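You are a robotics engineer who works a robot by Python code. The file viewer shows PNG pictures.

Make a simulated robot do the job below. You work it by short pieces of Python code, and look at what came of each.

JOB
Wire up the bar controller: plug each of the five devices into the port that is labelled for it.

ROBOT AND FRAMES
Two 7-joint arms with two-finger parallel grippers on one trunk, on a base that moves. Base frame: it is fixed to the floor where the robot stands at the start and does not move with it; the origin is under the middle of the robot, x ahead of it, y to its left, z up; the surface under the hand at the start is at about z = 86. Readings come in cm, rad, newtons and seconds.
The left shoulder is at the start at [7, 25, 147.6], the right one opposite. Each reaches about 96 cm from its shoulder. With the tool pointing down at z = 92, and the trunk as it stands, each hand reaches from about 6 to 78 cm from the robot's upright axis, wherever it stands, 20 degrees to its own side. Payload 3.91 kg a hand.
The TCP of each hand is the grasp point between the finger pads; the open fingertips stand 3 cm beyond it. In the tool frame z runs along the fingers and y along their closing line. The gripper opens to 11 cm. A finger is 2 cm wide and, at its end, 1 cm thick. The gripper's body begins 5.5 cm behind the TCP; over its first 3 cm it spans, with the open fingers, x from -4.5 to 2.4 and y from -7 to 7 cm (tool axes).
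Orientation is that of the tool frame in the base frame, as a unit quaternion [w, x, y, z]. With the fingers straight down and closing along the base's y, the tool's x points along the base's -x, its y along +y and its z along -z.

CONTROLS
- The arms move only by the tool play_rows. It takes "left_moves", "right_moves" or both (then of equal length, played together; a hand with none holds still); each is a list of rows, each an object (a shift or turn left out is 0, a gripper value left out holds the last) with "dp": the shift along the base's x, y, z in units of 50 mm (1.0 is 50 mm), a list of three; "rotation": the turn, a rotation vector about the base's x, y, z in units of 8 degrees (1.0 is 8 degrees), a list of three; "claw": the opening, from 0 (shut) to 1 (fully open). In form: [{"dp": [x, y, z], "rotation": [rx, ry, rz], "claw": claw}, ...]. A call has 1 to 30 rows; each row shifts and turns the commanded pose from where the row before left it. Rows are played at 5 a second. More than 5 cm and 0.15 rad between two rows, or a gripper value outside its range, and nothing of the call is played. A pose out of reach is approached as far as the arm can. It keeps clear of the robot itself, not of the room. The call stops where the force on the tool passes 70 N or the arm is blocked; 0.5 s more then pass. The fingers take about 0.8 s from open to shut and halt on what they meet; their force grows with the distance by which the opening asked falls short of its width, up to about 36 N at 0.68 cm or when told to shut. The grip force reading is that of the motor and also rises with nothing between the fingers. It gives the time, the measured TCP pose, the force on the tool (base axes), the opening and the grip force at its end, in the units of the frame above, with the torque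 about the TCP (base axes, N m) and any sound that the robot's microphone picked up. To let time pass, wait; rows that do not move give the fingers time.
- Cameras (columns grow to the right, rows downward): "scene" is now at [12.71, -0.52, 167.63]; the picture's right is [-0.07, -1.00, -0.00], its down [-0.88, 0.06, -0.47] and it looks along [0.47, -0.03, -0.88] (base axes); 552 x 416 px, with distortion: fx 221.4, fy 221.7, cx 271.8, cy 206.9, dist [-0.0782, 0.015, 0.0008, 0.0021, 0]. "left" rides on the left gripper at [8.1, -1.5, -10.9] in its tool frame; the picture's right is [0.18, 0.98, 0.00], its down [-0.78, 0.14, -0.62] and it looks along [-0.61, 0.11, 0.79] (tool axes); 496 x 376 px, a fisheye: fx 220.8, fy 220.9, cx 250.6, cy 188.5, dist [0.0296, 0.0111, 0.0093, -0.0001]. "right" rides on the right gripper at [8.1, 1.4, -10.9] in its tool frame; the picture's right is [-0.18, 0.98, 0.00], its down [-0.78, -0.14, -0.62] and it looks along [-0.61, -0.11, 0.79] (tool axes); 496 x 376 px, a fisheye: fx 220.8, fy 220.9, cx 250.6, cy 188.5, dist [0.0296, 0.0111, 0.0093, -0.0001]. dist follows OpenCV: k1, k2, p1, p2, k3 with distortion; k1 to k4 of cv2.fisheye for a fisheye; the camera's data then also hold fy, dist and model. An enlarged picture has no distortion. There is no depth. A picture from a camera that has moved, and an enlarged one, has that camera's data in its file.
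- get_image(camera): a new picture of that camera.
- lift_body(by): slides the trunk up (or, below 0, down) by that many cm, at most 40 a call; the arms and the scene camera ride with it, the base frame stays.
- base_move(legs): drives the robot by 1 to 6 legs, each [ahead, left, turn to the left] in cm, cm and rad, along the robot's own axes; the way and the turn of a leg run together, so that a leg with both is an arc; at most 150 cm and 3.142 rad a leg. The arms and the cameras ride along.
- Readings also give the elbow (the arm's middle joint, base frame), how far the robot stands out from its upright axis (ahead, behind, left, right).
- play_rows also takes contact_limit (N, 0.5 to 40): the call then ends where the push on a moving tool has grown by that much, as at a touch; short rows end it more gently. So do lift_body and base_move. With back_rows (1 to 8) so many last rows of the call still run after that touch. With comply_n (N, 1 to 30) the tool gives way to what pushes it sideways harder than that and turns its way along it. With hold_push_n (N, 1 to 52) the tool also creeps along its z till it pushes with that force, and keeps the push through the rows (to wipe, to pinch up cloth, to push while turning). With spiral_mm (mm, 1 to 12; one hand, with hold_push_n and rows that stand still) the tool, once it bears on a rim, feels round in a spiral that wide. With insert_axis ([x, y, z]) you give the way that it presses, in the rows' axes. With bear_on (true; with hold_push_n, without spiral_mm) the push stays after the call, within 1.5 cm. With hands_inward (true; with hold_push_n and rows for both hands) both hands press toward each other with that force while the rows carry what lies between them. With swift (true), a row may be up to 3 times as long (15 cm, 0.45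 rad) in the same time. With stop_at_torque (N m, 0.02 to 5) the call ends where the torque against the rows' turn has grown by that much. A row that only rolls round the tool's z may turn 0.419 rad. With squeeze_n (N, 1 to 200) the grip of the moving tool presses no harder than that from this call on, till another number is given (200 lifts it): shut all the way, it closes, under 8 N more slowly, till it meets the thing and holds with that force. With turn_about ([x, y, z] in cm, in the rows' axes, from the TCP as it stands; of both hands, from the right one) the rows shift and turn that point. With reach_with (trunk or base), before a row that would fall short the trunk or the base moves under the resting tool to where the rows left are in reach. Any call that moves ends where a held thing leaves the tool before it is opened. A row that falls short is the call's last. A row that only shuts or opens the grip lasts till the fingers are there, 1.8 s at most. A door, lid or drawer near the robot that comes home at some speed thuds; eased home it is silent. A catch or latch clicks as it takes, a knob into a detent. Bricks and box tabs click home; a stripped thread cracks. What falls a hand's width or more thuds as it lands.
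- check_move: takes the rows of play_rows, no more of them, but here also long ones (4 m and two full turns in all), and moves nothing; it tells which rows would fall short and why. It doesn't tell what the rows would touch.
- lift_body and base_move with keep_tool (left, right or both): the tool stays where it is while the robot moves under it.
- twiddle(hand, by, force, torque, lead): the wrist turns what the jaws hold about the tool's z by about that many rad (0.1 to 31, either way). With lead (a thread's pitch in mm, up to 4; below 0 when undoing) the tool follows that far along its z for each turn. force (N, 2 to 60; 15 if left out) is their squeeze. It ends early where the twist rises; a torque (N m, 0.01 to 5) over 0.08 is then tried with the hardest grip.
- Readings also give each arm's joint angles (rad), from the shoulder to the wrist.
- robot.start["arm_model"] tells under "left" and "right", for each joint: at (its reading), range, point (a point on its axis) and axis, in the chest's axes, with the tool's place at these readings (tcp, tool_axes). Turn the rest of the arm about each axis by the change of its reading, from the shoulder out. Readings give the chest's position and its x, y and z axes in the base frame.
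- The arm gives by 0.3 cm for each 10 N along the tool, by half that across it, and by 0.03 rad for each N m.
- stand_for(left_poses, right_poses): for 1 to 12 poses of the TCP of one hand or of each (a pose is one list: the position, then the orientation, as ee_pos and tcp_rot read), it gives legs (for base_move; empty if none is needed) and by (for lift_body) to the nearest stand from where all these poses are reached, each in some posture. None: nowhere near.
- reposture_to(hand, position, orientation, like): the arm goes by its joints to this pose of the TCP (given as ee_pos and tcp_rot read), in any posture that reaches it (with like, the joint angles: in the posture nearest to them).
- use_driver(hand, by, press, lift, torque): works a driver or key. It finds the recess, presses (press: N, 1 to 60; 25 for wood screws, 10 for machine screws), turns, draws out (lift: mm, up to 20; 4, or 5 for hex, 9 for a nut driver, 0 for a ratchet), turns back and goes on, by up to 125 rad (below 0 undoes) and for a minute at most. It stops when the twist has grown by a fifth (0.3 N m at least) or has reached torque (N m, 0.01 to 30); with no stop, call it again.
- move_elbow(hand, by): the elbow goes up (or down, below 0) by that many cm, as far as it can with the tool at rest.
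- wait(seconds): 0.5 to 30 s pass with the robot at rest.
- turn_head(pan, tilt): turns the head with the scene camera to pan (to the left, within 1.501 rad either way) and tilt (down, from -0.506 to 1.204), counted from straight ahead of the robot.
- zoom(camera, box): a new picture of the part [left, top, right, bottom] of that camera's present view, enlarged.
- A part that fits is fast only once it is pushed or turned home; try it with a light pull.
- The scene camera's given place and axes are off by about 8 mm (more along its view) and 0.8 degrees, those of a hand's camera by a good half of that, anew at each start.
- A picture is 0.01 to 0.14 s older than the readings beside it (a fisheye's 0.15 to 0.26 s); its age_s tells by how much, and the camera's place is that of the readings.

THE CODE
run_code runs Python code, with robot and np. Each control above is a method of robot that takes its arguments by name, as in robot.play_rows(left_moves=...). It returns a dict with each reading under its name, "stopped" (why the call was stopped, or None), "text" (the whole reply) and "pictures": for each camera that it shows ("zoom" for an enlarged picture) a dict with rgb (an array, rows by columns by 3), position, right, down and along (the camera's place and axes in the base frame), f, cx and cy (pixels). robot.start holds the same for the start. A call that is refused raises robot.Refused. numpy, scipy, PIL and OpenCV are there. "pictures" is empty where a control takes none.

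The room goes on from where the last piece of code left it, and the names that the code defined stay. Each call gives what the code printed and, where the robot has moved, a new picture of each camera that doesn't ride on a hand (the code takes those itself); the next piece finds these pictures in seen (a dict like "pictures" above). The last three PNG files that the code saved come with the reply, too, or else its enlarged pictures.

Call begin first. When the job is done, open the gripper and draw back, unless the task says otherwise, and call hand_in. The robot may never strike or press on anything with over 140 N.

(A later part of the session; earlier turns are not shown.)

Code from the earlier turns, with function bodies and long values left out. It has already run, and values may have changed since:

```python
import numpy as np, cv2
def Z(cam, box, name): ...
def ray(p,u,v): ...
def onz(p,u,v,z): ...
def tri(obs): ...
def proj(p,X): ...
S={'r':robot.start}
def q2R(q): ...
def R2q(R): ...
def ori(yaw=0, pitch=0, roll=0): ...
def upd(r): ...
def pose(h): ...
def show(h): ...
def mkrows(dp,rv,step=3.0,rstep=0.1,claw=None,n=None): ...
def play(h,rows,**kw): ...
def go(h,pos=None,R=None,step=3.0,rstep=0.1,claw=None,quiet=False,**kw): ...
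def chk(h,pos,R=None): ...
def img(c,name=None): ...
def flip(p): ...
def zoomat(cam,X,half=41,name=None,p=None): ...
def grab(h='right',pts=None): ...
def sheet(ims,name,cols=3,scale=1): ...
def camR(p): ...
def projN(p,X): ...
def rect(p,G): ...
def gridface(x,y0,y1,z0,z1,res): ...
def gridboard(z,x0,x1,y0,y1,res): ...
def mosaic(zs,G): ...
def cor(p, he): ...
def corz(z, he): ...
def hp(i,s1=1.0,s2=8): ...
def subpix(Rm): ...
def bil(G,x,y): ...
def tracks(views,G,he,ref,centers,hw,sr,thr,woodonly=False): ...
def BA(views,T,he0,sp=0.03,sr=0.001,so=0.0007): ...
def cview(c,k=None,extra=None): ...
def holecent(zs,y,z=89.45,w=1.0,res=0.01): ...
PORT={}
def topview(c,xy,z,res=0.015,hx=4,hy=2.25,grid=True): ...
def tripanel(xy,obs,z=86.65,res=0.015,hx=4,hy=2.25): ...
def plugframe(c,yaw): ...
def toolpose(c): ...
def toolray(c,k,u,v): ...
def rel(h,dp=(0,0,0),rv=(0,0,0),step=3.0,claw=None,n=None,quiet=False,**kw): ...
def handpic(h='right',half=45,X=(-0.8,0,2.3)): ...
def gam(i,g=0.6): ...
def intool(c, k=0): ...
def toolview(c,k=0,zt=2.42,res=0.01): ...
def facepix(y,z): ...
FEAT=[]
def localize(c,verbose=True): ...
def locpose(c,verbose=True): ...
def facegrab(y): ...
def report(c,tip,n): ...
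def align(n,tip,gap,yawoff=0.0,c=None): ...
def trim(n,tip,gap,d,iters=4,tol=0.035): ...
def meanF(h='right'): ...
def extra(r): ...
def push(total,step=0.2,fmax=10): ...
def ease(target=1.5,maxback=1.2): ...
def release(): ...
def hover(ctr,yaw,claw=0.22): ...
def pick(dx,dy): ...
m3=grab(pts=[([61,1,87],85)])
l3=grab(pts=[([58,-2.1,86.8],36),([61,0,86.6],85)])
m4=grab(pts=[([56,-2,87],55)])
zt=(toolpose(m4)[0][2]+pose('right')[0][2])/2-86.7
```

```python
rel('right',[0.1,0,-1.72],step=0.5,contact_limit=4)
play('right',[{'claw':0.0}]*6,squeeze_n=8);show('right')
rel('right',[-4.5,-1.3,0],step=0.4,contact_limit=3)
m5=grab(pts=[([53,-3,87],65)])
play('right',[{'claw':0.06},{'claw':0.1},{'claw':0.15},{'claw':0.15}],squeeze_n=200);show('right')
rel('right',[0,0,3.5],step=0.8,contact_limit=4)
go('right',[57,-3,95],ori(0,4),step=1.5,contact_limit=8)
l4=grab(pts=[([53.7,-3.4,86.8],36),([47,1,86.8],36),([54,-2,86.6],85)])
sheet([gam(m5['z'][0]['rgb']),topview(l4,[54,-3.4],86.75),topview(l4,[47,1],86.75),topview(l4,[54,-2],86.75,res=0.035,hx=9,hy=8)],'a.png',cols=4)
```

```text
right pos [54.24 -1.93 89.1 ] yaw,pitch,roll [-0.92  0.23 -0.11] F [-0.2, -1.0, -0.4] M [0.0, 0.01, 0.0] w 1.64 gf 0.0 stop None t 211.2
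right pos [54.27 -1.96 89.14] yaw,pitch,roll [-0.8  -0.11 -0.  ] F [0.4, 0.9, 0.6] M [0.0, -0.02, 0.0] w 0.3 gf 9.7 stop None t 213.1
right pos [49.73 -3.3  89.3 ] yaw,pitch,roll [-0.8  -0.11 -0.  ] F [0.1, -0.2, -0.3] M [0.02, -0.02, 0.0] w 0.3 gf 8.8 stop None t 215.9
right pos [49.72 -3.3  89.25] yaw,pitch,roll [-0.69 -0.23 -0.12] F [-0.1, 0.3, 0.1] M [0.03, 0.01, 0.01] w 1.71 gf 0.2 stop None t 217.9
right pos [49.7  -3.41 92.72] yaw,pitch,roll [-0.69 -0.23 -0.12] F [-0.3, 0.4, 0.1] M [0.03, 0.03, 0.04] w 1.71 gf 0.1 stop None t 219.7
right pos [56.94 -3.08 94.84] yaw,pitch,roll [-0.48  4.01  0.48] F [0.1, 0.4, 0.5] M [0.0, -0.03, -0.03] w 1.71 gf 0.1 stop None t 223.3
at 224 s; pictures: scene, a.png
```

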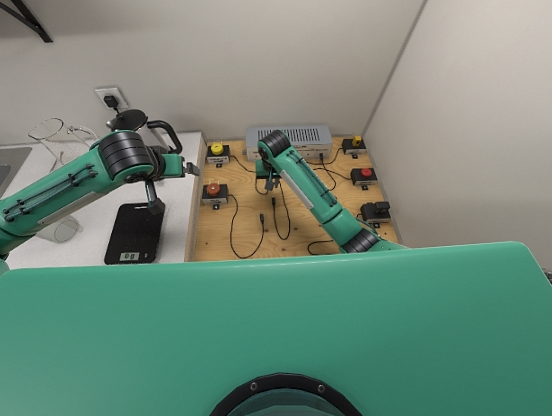

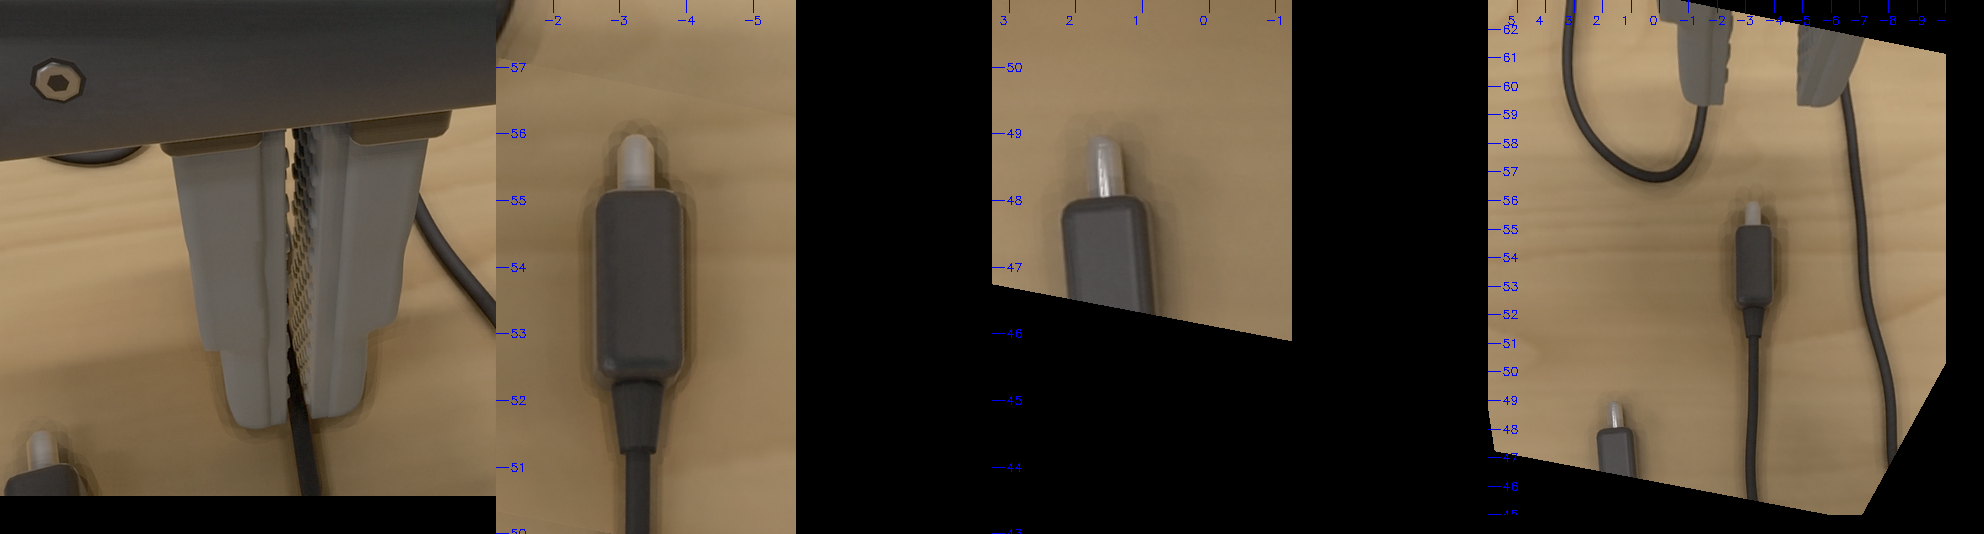

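```python
go('right',[55,-14,95.5],ori(0,8),step=2,contact_limit=8)
k1=grab(pts=[([47,-36,91],60),([52.4,-27,86.8],36)])
go('right',[57,-25,96],ori(0,8),step=2,contact_limit=8)
k2=grab(pts=[([47,-36,91],75),([52.4,-27,86.8],36)])
print(S['r']['right_elbow'],S['r']['stands out'])
sheet([gam(k1['z'][0]['rgb']),gam(k2['z'][0]['rgb']),topview(k2,[52.5,-27],86.75)],'a.png',cols=3)
```

```text
right pos [ 55.01 -13.7   95.56] yaw,pitch,roll [ 0.13  8.15 -0.24] F [-0.4, 0.8, -0.3] M [0.03, 0.01, -0.01] w 1.71 gf 0.0 stop None t 229.8
right pos [ 57.2  -24.99  96.21] yaw,pitch,roll [ 0.12  8.15 -0.12] F [-0.5, -0.4, 0.8] M [0.01, 0.0, -0.04] w 1.71 gf 0.2 stop None t 235.8
[22.45, -40.62, 103.87] [60.8, 29.0, 65.5, 48.4]
at 237 s; pictures: scene, a.png
```

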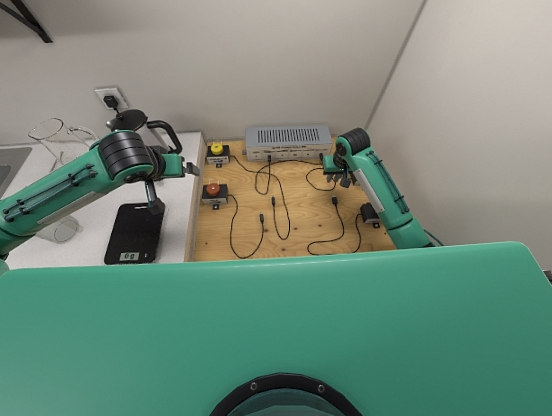

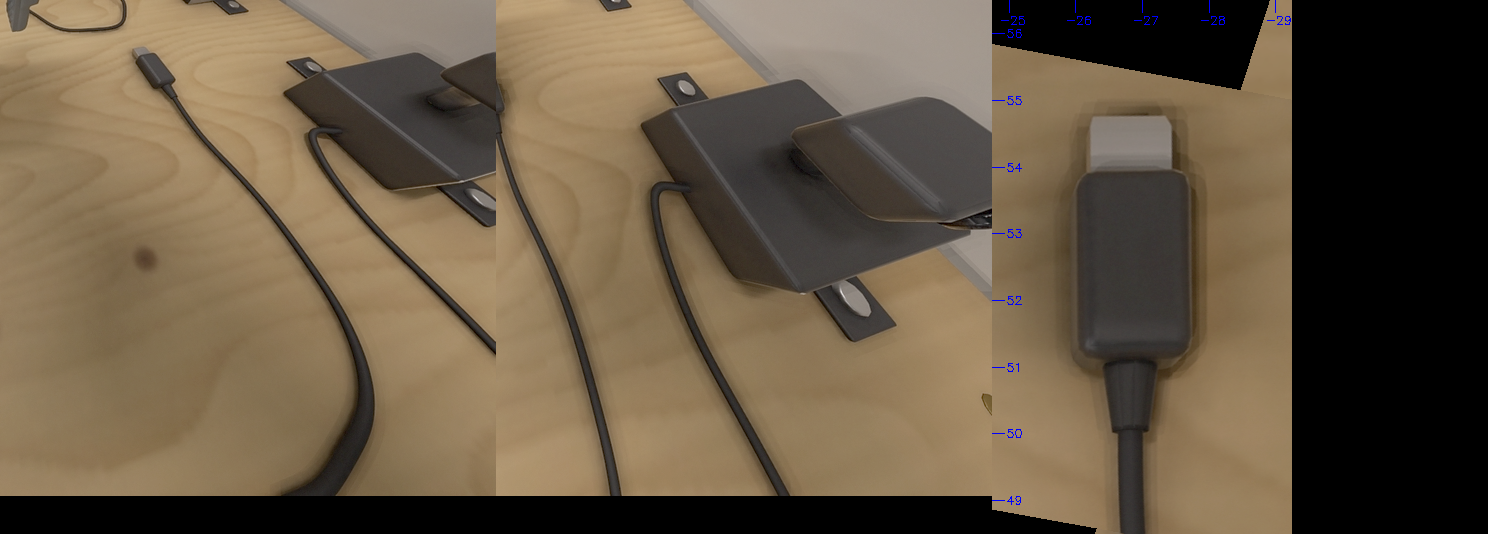

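```python
za,zb_=cview(k1)[0],cview(k2)[0]
print('head corner',tri([(za,470,55),(zb_,342,120)]),'box',tri([(za,320,72),(zb_,178,105)]))
print('wall base',onz(zb_,203,0,86.05),onz(zb_,265,68,86.05),onz(zb_,490,290,86.05),onz(za,283,0,86.05))
go('right',[57,-19,96],ori(0,5),step=2,contact_limit=8)
r=upd(robot.lift_body(by=10,keep_tool='right'));print(r['right_elbow'],r['stands out'],r['right_joint angles'],r['stopped'])
go('right',[54,-24,97],ori(0,0),step=2,contact_limit=8);r=S['r'];print(r['right_elbow'],r['stands out'])
```

```text
head corner (array([ 47.1 , -38.94,  93.75]), [0.15, 0.15]) box (array([ 49.13, -36.82,  89.1 ]), [0.02, 0.02])
wall base [ 56.55 -48.37  86.05] [ 50.49 -47.56  86.05] [ 40.36 -47.25  86.05] [ 57.83 -47.52  86.05]
right pos [ 56.85 -19.11  95.93] yaw,pitch,roll [0.1  4.93 0.34] F [-0.7, 0.1, 0.8] M [0.01, -0.02, 0.0] w 1.71 gf 0.0 stop None t 239.7
[21.82, -35.99, 112.06] [61.1, 29.0, 65.5, 43.8] [0.353, 0.298, -0.52, 1.536, 0.393, -1.621, 0.483] None
right pos [ 54.14 -24.1   97.16] yaw,pitch,roll [ 0.23  0.23 -0.  ] F [0.9, 0.0, 0.6] M [0.02, 0.03, 0.0] w 1.71 gf 0.0 stop None t 244.6
[20.13, -39.38, 112.26] [59.3, 29.0, 65.5, 47.3]
at 245 s; pictures: scene
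```

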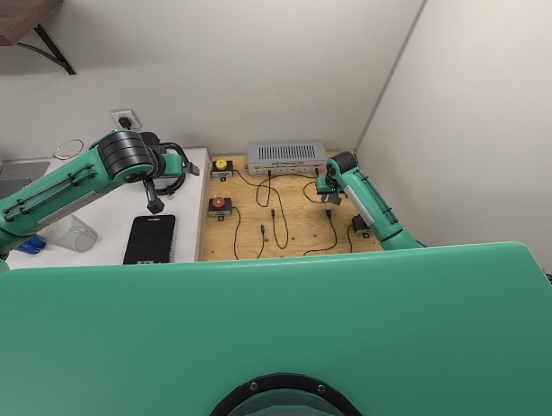

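```python
r=upd(robot.move_elbow(hand='right',by=-2));print(r['right_elbow'],r['stands out'],r['right_joint angles'],extra(r));show('right')
```

```text
[18.94, -35.52, 110.81] [59.0, 29.0, 65.6, 42.7] [0.262, 0.278, -0.321, 1.611, 0.347, -1.766, 0.325] []
right pos [ 54.14 -24.07  97.18] yaw,pitch,roll [ 0.23  0.23 -0.12] F [0.0, 0.1, 0.2] M [-0.03, 0.0, 0.01] w 1.71 gf 0.2 stop None t 245.4
at 245 s; pictures: scene
```

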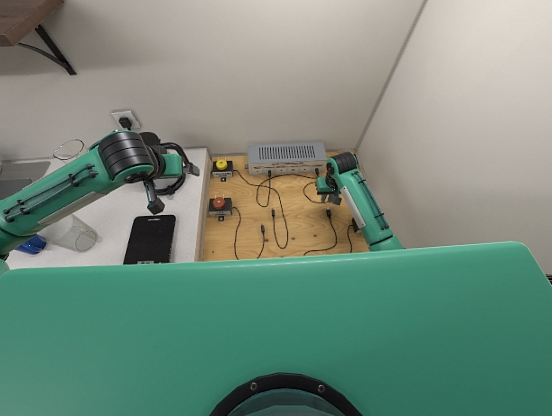

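```python
go('right',[52.2,-26.85,95],ori(0.3),step=1.5,claw=0.26,contact_limit=8);r=S['r'];print(r['right_elbow'],r['stands out'])
if r['stands out'][3]<46:
    h2,tv=hover([52.45,-26.88],0.3,claw=0.26);r=S['r'];print(r['right_elbow'],r['stands out'])
    sheet([gam(h2['z'][0]['rgb']),tv],'a.png',cols=2)
```

```text
right pos [ 52.01 -26.99  94.95] yaw,pitch,roll [ 0.11 -0.46  0.  ] F [0.3, -0.2, -0.1] M [0.0, -0.02, -0.01] w 2.89 gf 0.0 stop None t 247.4
[16.39, -37.16, 110.7] [57.1, 29.0, 65.5, 44.6]
right pos [ 52.24 -27.08  90.69] yaw,pitch,roll [ 0.11 -0.11  0.  ] F [0.4, -0.4, -0.4] M [0.0, -0.01, 0.04] w 2.89 gf 0.0 stop None t 249.9
[16.03, -36.75, 110.27] [57.1, 29.0, 65.5, 44.0]
at 251 s; pictures: scene, a.png
```

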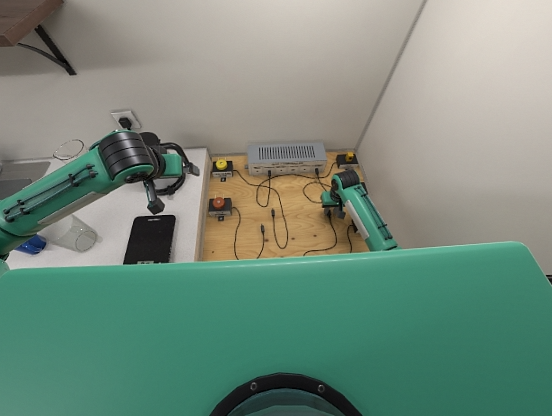

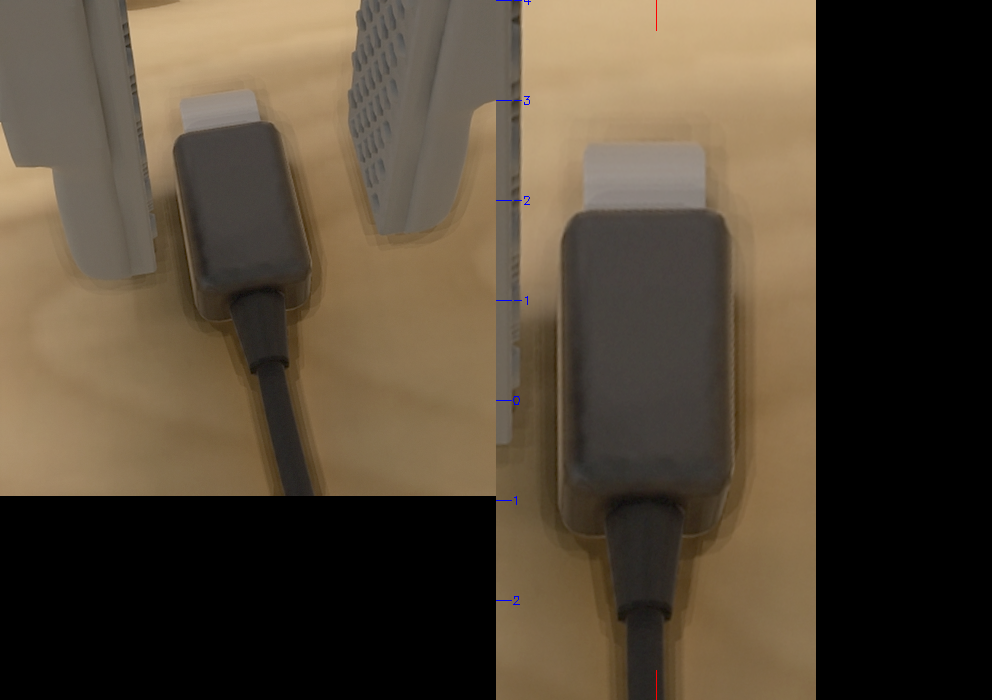

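```python
pk2=pick(-0.13,0.18);r=S['r'];print(r['right_elbow'],r['stands out'])
```

```text
right pos [ 52.14 -26.75  89.09] yaw,pitch,roll [ 0.11 -0.    0.  ] F [-1.2, -0.1, -0.3] M [0.03, 0.02, 0.0] w 2.89 gf 0.1 stop stopped in row 8 (right hand): the force on the tool changed by as much as was asked; the commanded pose now lies on the row's line, as far along as the tool got t 253.9
right pos [ 52.13 -26.89  89.12] yaw,pitch,roll [ 0.11  0.34 -0.11] F [0.6, 1.0, 2.5] M [0.02, -0.01, -0.01] w 1.57 gf 35.1 stop None t 257.5
[ 52.17 -26.8   89.09] [ 52.18 -26.82  89.19]
right pos [ 52.07 -26.9   92.12] yaw,pitch,roll [ 0.12  0.34 -0.23] F [0.8, 0.0, 0.0] M [0.0, 0.02, -0.05] w 1.57 gf 34.8 stop None t 259.9
[15.86, -36.99, 110.36] [56.9, 29.0, 65.5, 44.2]
at 261 s; pictures: scene, a.png
```

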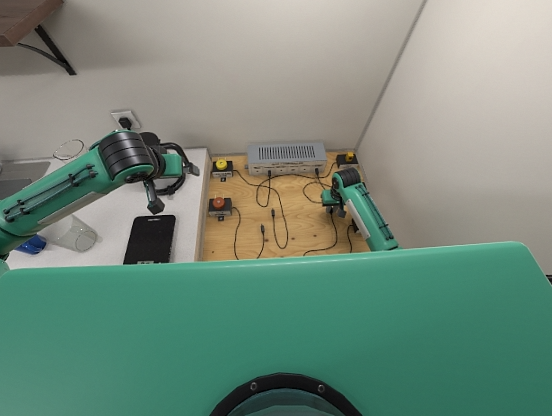

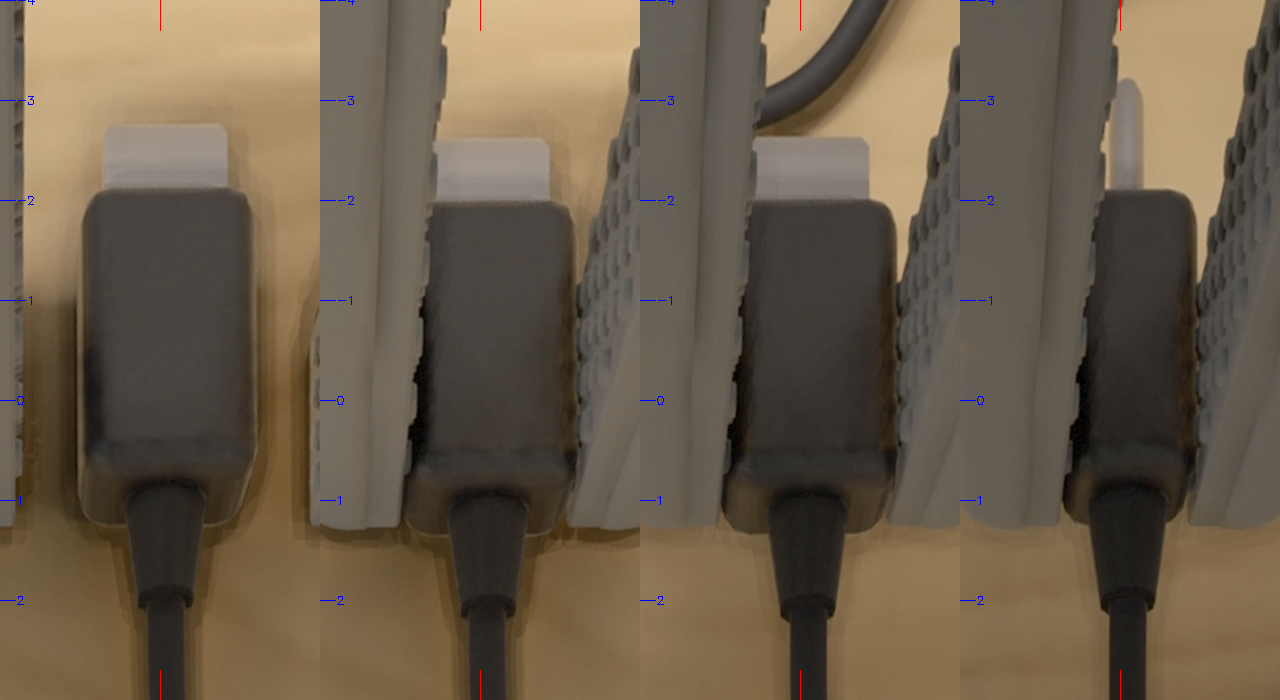

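```python
TIP=np.array([-2.70,-0.075,2.50])
go('right',[55,-16,92.5],ori(0),step=1.2,contact_limit=6)
go('right',[62,-13.7,92.3],ori(0),step=1.2,contact_limit=6)
r=upd(robot.lift_body(by=-6,keep_tool='right'));print(r['right_elbow'],r['stands out'],r['stopped'])
go('right',[69.9,-13.63,91.95],ori(0),step=1.0,contact_limit=6)
u1=facegrab(PORT['CAMERA'][1]);d=report(u1,TIP,'CAMERA')
sheet([gam(u1['z'][0]['rgb']),gam(u1['z'][1]['rgb']),toolview(u1),toolview(pk2[2])],'a.png',cols=4)
Z('scene',[195,115,395,265],'b.png');
```

```text
right pos [ 54.9  -15.99  92.51] yaw,pitch,roll [ 0.11 -0.23  0.  ] F [0.4, 0.7, -0.4] M [0.01, 0.01, 0.01] w 1.57 gf 34.1 stop None t 266.4
right pos [ 62.05 -13.65  92.35] yaw,pitch,roll [ 0.11 -0.23  0.  ] F [0.3, 0.1, 0.0] M [0.02, -0.01, 0.0] w 1.57 gf 34.2 stop None t 269.8
[27.43, -27.44, 107.28] [67.1, 29.0, 65.6, 34.3] None
right pos [ 69.86 -13.64  91.78] yaw,pitch,roll [0.   0.23 0.  ] F [-0.4, -0.2, 0.2] M [-0.03, 0.01, 0.03] w 1.57 gf 34.4 stop None t 275.1
feat 16 rms 0.87 corr [-0.01 -0.04  0.01] [ 0.1  -0.08 -0.05]
tcp [ 69.81 -13.53  91.8 ] ypr [0.14 0.13 0.02] tip [ 72.51 -13.6   89.3 ] port-tip [1.387, -0.103, 0.109]
at 276 s; pictures: scene, a.png, b.png
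```

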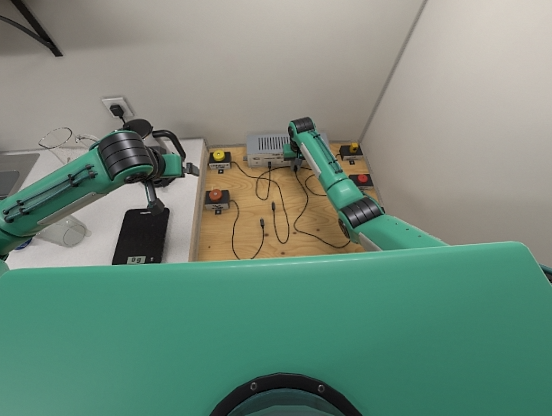

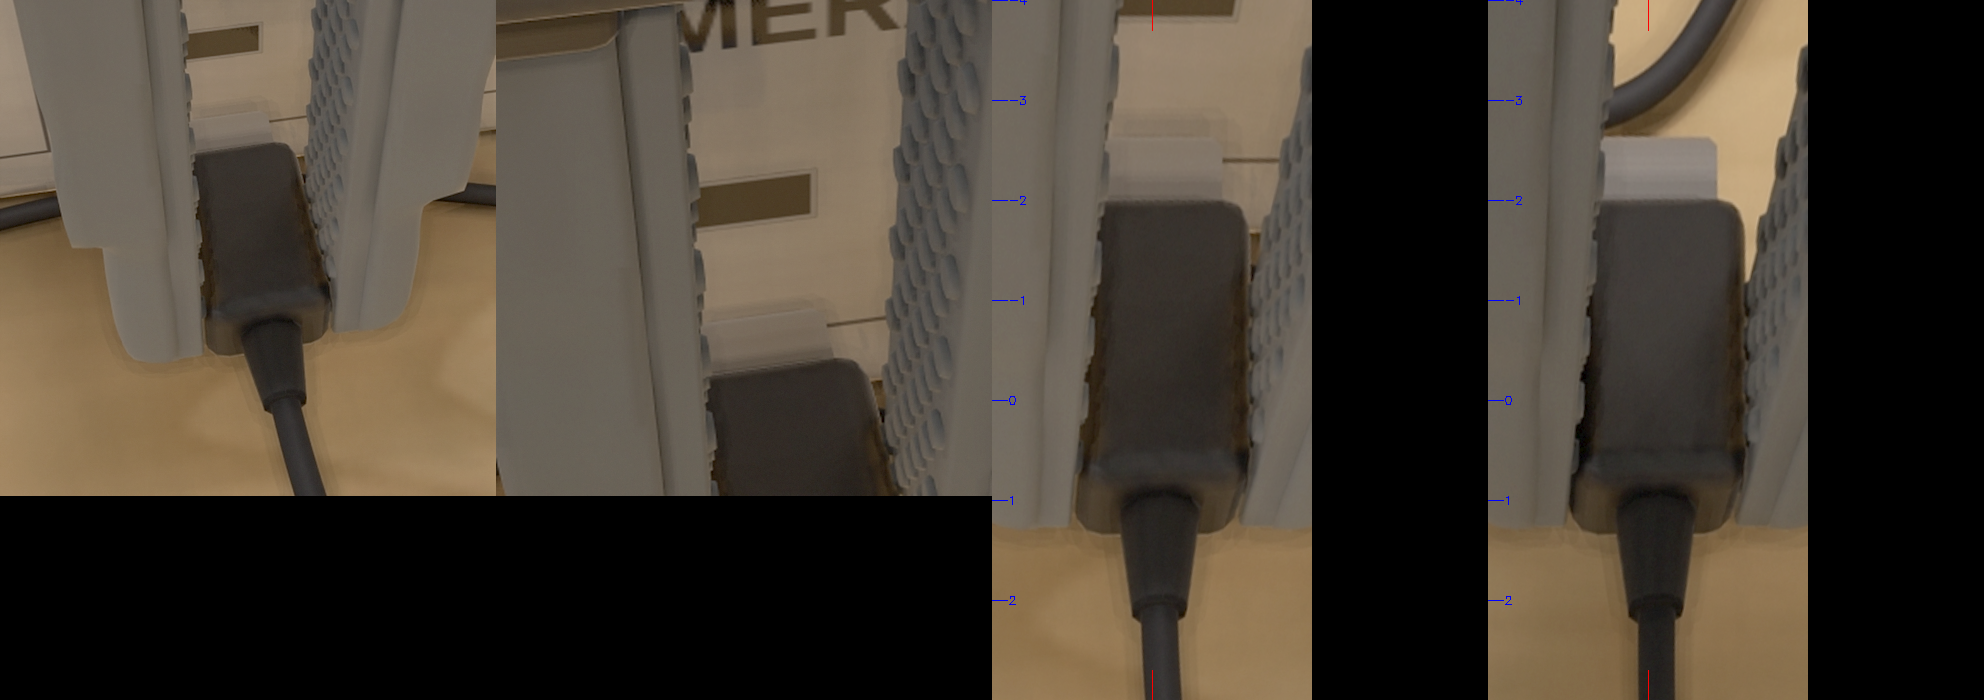

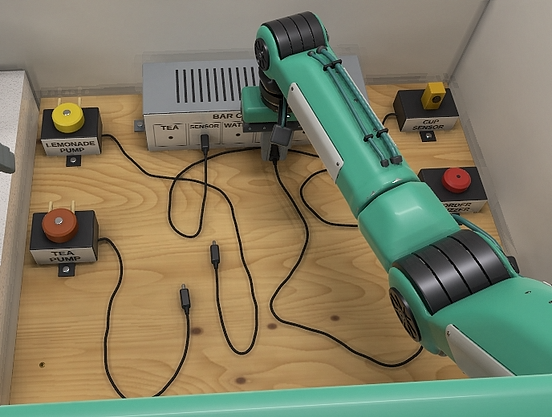

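```python
FEAT=[f for f in FEAT if not (f[1]==89.41 and (abs(f[0]-PORT['SENSOR'][1])<0.1 or abs(f[0]-PORT['BUZZER'][1])<0.1))]
d=report(u1,TIP,'CAMERA')
u2,d=trim('CAMERA',TIP,0.35,d,iters=1)
u3,d=trim('CAMERA',TIP,0.15,d)
sheet([gam(z['rgb']) for z in (u3 or u2)['z'][:2]],'b.png',cols=2)
```

```text
feat 16 rms 0.87 corr [-0.01 -0.04  0.01] [ 0.1  -0.08 -0.05]
tcp [ 69.81 -13.53  91.8 ] ypr [0.14 0.13 0.02] tip [ 72.51 -13.6   89.3 ] port-tip [1.387, -0.103, 0.109]
feat 18 rms 0.25 corr [-0.09  0.06 -0.01] [0.06 0.09 0.05]
tcp [ 70.94 -13.65  91.89] ypr [0.16 0.19 0.03] tip [ 73.65 -13.72  89.4 ] port-tip [0.254, 0.017, 0.018]
right pos [ 70.95 -13.67  91.9 ] yaw,pitch,roll [0.   0.23 0.  ] F [-0.1, 0.7, 0.4] M [0.0, -0.01, -0.01] w 1.57 gf 34.3 stop None t 278.1
right pos [ 70.95 -13.67  91.9 ] yaw,pitch,roll [0.   0.23 0.  ] F [-0.1, 0.7, 0.4] M [0.0, -0.01, -0.01] w 1.57 gf 34.3 stop None t 278.1
at 278 s; pictures: scene, b.png
```

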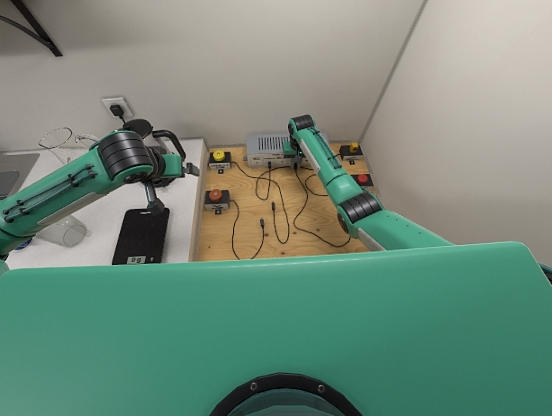

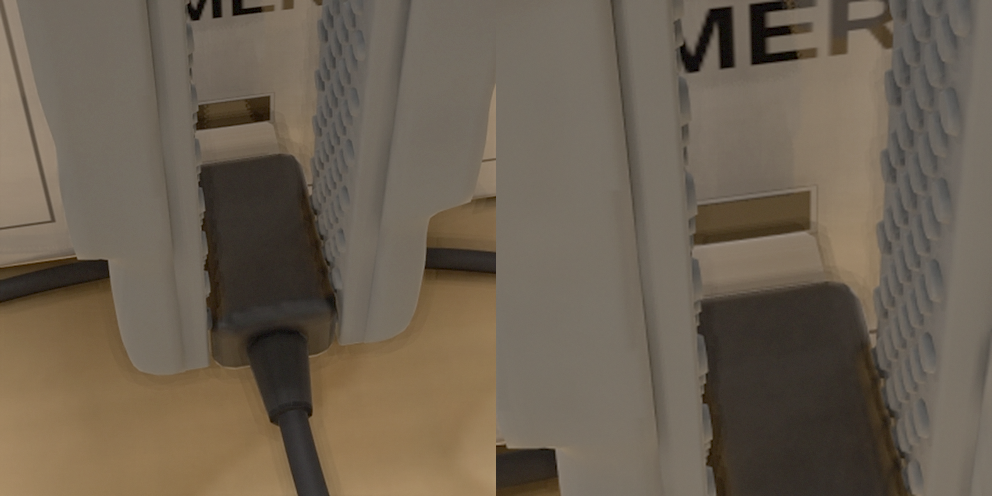

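```python
rel('right',[0,0.015,0.02],quiet=True)
push(0.75,0.15,7)
u4=facegrab(PORT['CAMERA'][1]);d=report(u4,TIP,'CAMERA')
sheet([gam(z['rgb']) for z in u4['z'][:2]]+[toolview(u4)],'b.png',cols=3)
```

```text
0.15 [71.21, -13.52, 92.07] [ 0.  -0.7 -1.1] [-0.02 -0.03  0.02] []
0.3 [71.33, -13.63, 91.91] [ 0.   0.3 -2.2] [ 0.02  0.04 -0.01] []
0.45 [71.46, -13.6, 91.85] [-2.5 -0.1 -3.3] [-0.01  0.14 -0.01] []
0.6 [71.56, -13.61, 92.0] [-5.2 -0.6 -2.2] [-0.03  0.2  -0.02] []
0.75 [71.6, -13.62, 92.01] [-5.8 -2.  -2. ] [-0.07  0.24 -0.04] []
feat 19 rms 0.24 corr [-0.04 -0.04 -0.07] [-0.02 -0.   -0.12]
tcp [ 71.64 -13.6   91.91] ypr [-0.02 -0.24  0.19] tip [ 74.33 -13.67  89.39] port-tip [-0.43, -0.032, 0.02]
at 287 s; pictures: scene, b.png
```

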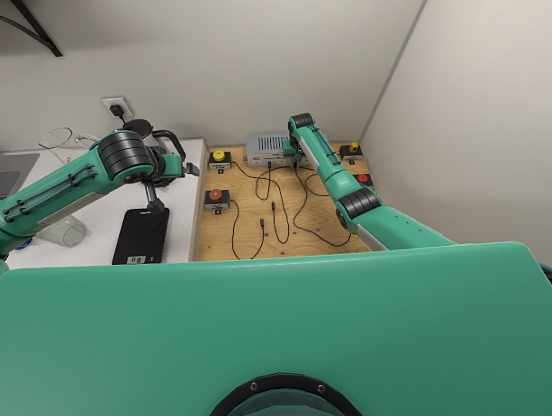

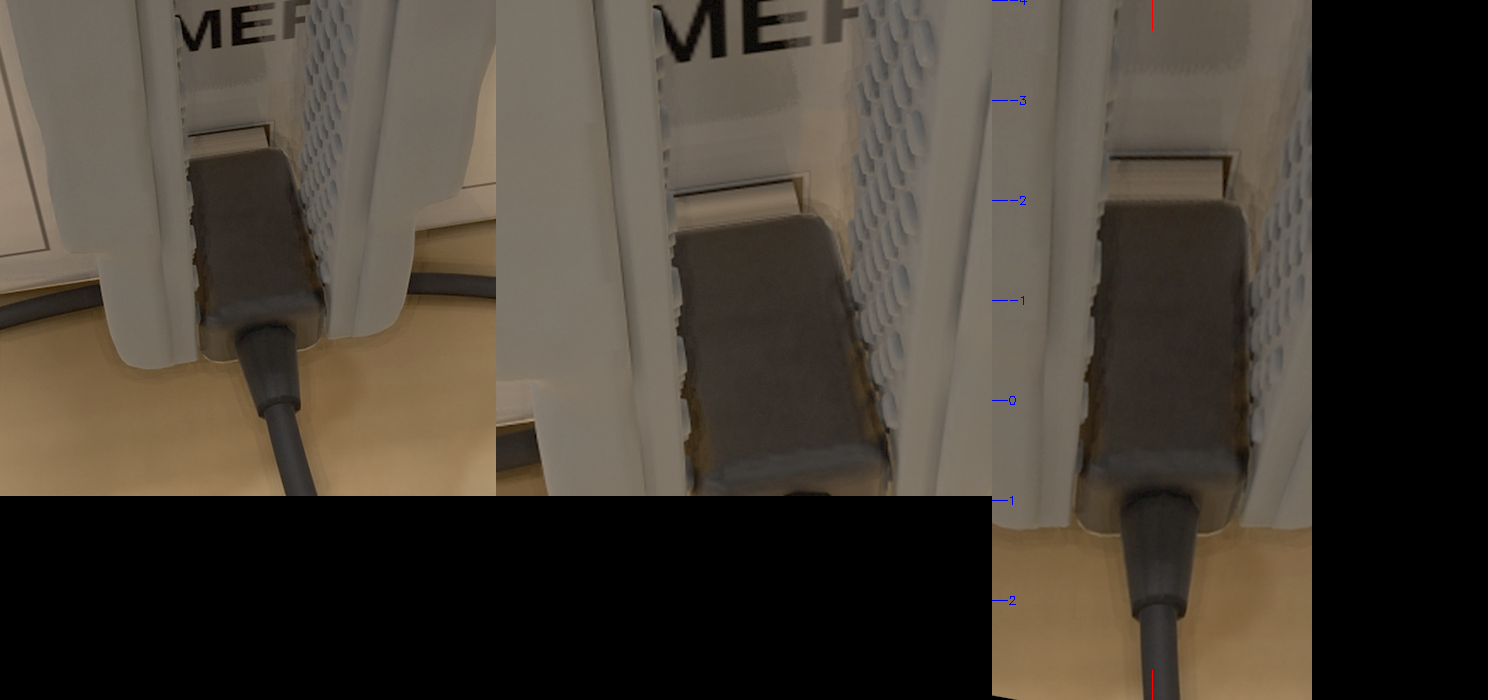

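```python
rel('right',[0,-0.03,-0.04],quiet=True)
push(1.35,0.15,20)
u5=facegrab(PORT['CAMERA'][1]);d=report(u5,TIP,'CAMERA')
sheet([gam(z['rgb']) for z in u5['z'][:2]]+[toolview(u5)],'b.png',cols=3)
```

```text
0.15 [71.71, -13.66, 91.91] [-7.4 -0.2 -1.3] [ 0.    0.25 -0.01] []
0.3 [71.72, -13.72, 91.97] [-9.5  0.1 -1.5] [-0.02  0.31  0.04] []
0.45 [71.75, -13.72, 91.97] [-11.8  -0.3  -1.2] [0.02 0.31 0.  ] []
0.6 [72.14, -13.64, 92.01] [-9.9 -2.6 -1.5] [-0.07  0.22 -0.04] []
0.75 [72.21, -13.72, 91.98] [-11.8   0.   -1.6] [-0.06  0.32 -0.02] []
0.9 [72.22, -13.72, 91.99] [-16.7  -1.5  -0.3] [-0.05  0.34 -0.02] []
1.05 [72.24, -13.72, 91.99] [-21.2  -1.4   1. ] [-0.06  0.44 -0.01] []
feat 19 rms 0.27 corr [-0.09 -0.04  0.03] [-0.02 -0.03 -0.11]
tcp [ 72.27 -13.61  91.93] ypr [ 0.11 -0.97  0.18] tip [ 74.92 -13.67  89.38] port-tip [-1.024, -0.028, 0.034]
at 296 s; pictures: scene, b.png
```

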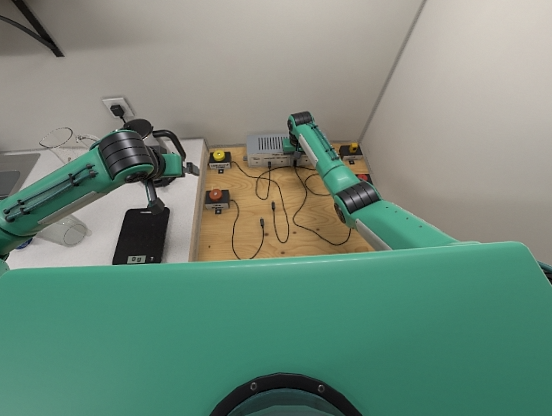

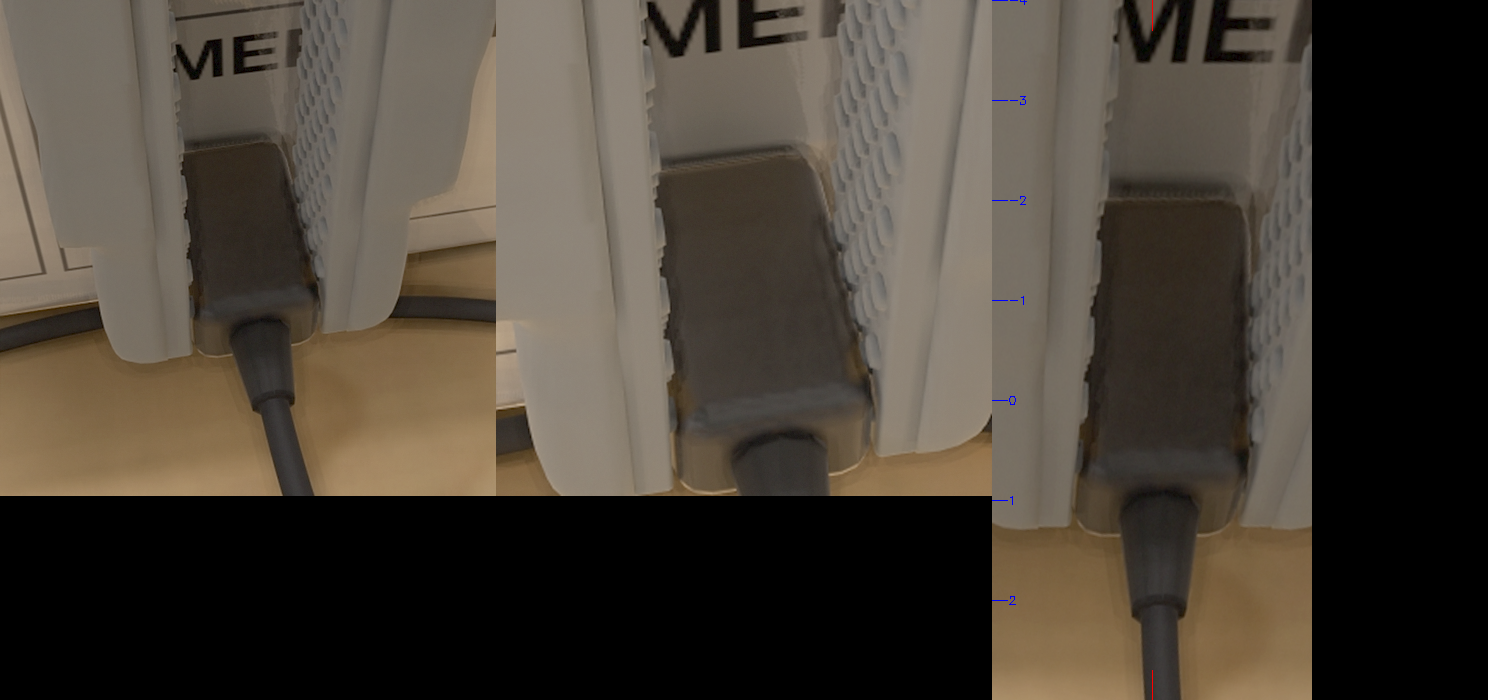

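```python
def push(total,step=0.2,fmax=10):
    s=0
    while s<total-1e-6:
        st=min(step,total-s)
        r=rel('right',[st,0,0],n=2,quiet=True);s+=st
        F,M=meanF();print(round(s,2),S['r']['right_ee_pos'],F,M,extra(r),extra(S['r']))
        if np.linalg.norm(F)>fmax or r['stopped']: break
ease(2.5,1.4)
u6=facegrab(PORT['CAMERA'][1]);d=report(u6,TIP,'CAMERA')
sheet([gam(z['rgb']) for z in u6['z'][:2]]+[toolview(u6)],'b.png',cols=3)
```

```text
0.25 [72.22, -13.72, 91.98] [-13.   -3.8  -2.1] [-0.1   0.33  0.05] []
0.5 [72.21, -13.72, 91.97] [-7.1  0.2 -1. ] [-0.07  0.16 -0.01] []
0.7 [72.19, -13.72, 91.96] [-0.7  0.6 -2.5] [-0.04  0.12  0.02] []
0.78 [72.18, -13.72, 91.95] [ 2.7 -0.2 -3.5] [-0.02 -0.01  0.03] []
feat 20 rms 0.28 corr [-0.09  0.03  0.03] [ 0.04 -0.01 -0.04]
tcp [ 72.22 -13.62  91.88] ypr [0.05 0.24 0.32] tip [ 74.93 -13.67  89.4 ] port-tip [-1.026, -0.028, 0.018]
at 302 s; pictures: scene, b.png
```

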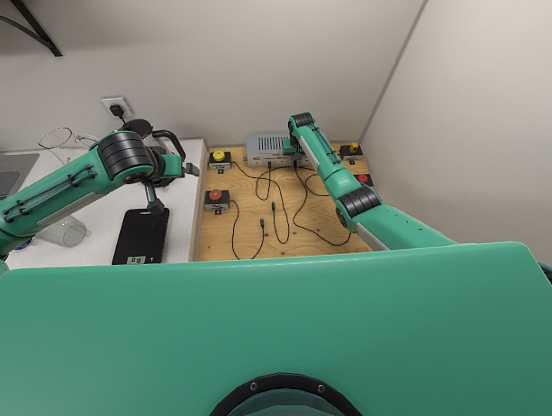

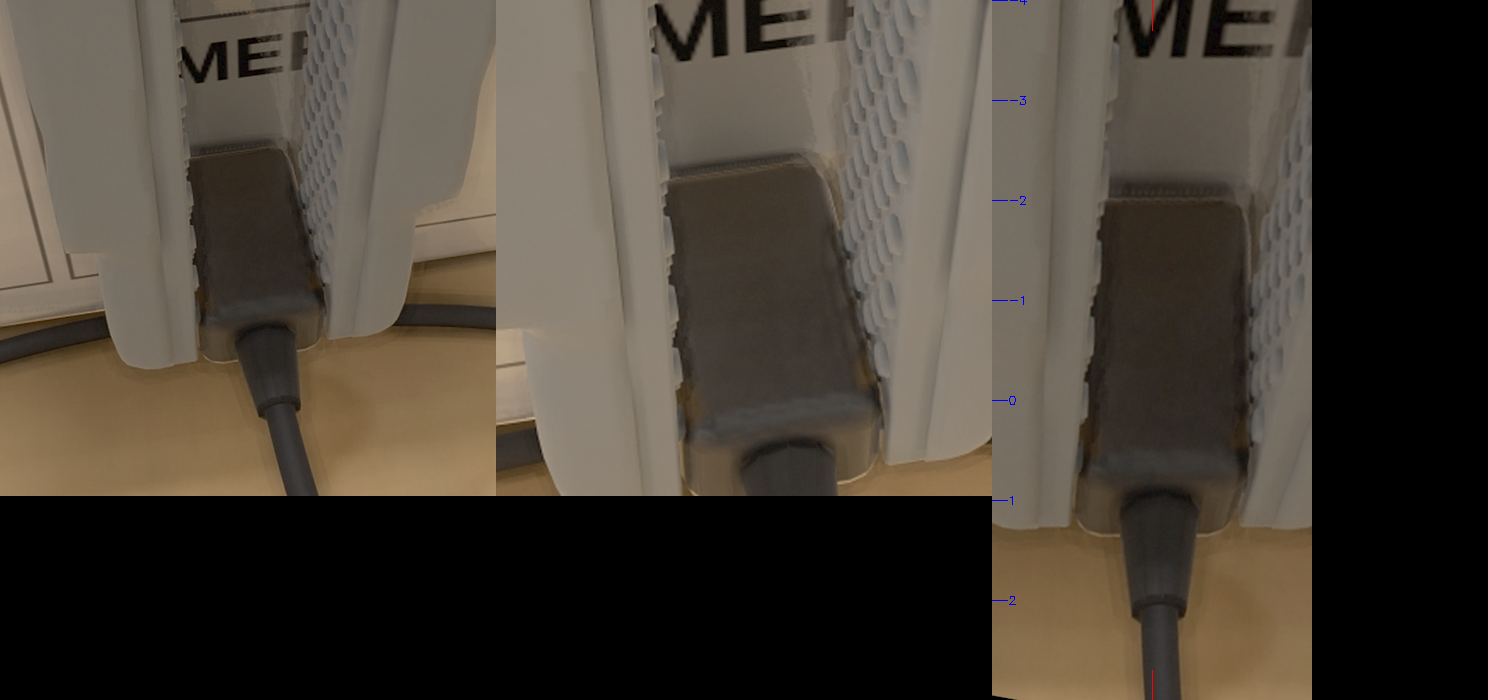

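```python
def release(w=0.24):
    rel('right',[0.05,0,0],n=1,quiet=True)
    w0=S['r']['right_gripper_width']/11
    play('right',[{'claw':w0+0.02},{'claw':(w0+w)/2},{'claw':w},{'claw':w}]);show('right')
    rel('right',[-0.5,0,3.2],step=0.8,contact_limit=5)
release(0.28)
go('right',[64,-5,96],ori(0,15),step=1.5,contact_limit=8)
v1=grab(pts=[([73,-13.7,89.4],22),([73,-24.5,89.4],22),([73,-2.9,89.4],22)])
sheet([gam(z['rgb']) for z in v1['z']],'b.png',cols=3)
go('right',[54,-3.3,94.5],ori(0,0),step=1.5,contact_limit=8)
h3,tv=hover([53.6,-3.25],0.3)
sheet([gam(h3['z'][0]['rgb']),tv],'a.png',cols=2)
```

```text
right pos [ 72.18 -13.67  91.95] yaw,pitch,roll [0.11 0.   0.23] F [0.2, -0.1, -0.5] M [0.01, 0.01, -0.01] w 3.1 gf 0.1 stop None t 304.1
right pos [ 71.75 -13.67  95.36] yaw,pitch,roll [0.11 0.   0.23] F [-0.2, 0.5, 0.5] M [-0.01, -0.02, 0.01] w 3.1 gf 0.1 stop None t 305.8
right pos [63.92 -4.98 96.  ] yaw,pitch,roll [ 0.03 14.93 -0.24] F [-0.3, 0.2, 0.9] M [0.03, 0.0, 0.01] w 3.1 gf 0.1 stop None t 310.8
right pos [54.14 -3.36 94.31] yaw,pitch,roll [0.11 0.34 0.23] F [-0.2, -0.3, -0.3] M [-0.01, 0.02, 0.02] w 3.1 gf 0.2 stop None t 316.5
right pos [53.33 -3.17 91.04] yaw,pitch,roll [-0.11  0.11  0.  ] F [-0.5, -0.6, -0.4] M [0.0, -0.06, 0.03] w 2.38 gf 0.1 stop None t 318.7
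at 320 s; pictures: scene, b.png, a.png
```

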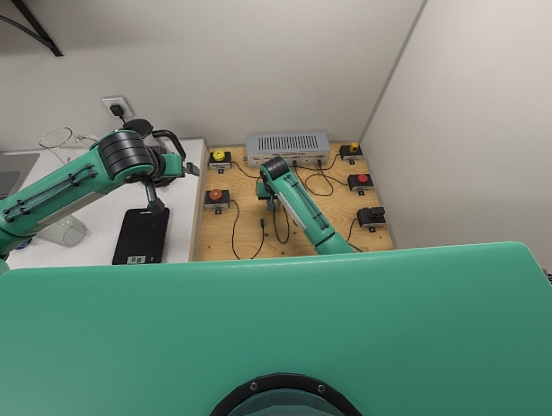

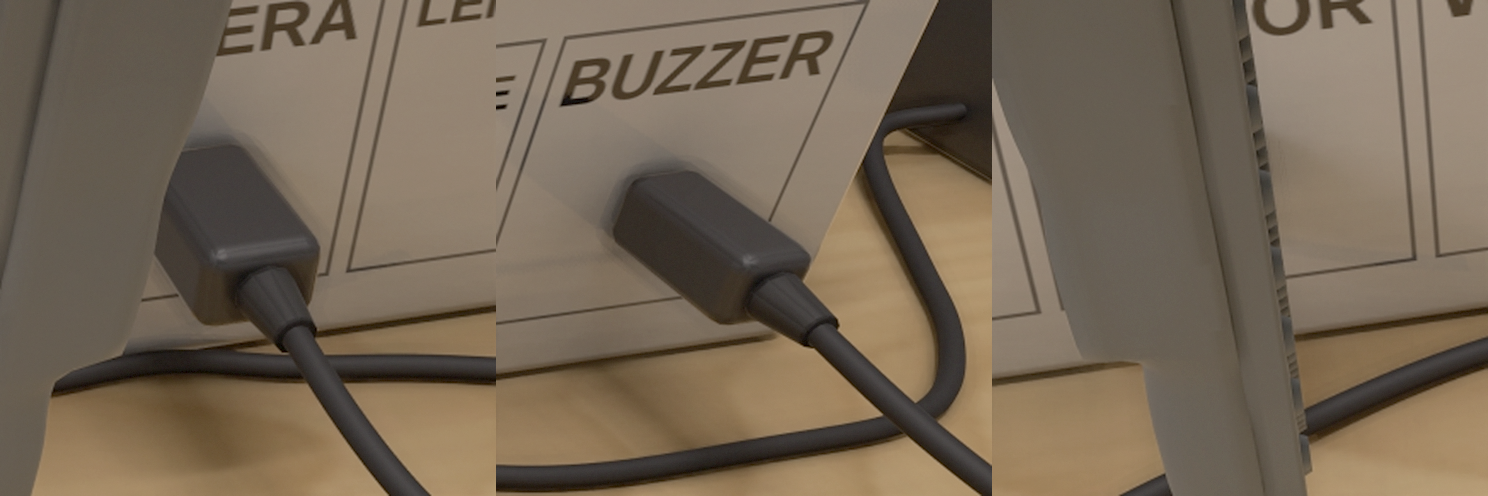

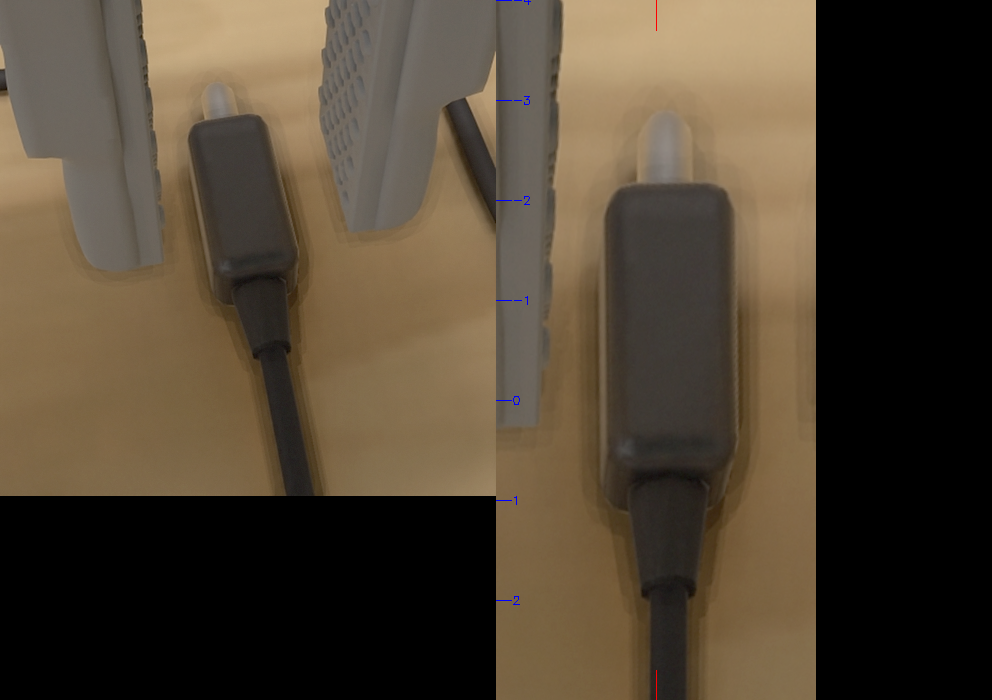

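```python
pk3=pick(0.08,-0.03)
```

```text
right pos [53.27 -3.26 89.16] yaw,pitch,roll [ 0.34  0.11 -0.11] F [-0.7, 0.2, 0.3] M [0.03, -0.04, 0.02] w 2.38 gf 0.0 stop stopped in row 10 (right hand): the force on the tool changed by as much as was asked; the commanded pose now lies on the row's line, as far along as the tool got t 323.0
right pos [53.15 -3.36 89.15] yaw,pitch,roll [ 0.23  0.23 -0.46] F [-0.6, 0.3, -0.2] M [-0.03, 0.02, 0.0] w 1.22 gf 25.5 stop None t 326.4
[53.38 -3.35 89.09] [53.2  -3.2  89.15]
right pos [53.23 -3.25 92.04] yaw,pitch,roll [ 0.23  0.34 -0.46] F [0.2, 0.3, -0.4] M [-0.02, 0.0, -0.03] w 1.22 gf 25.8 stop None t 328.7
at 330 s; pictures: scene, a.png
```

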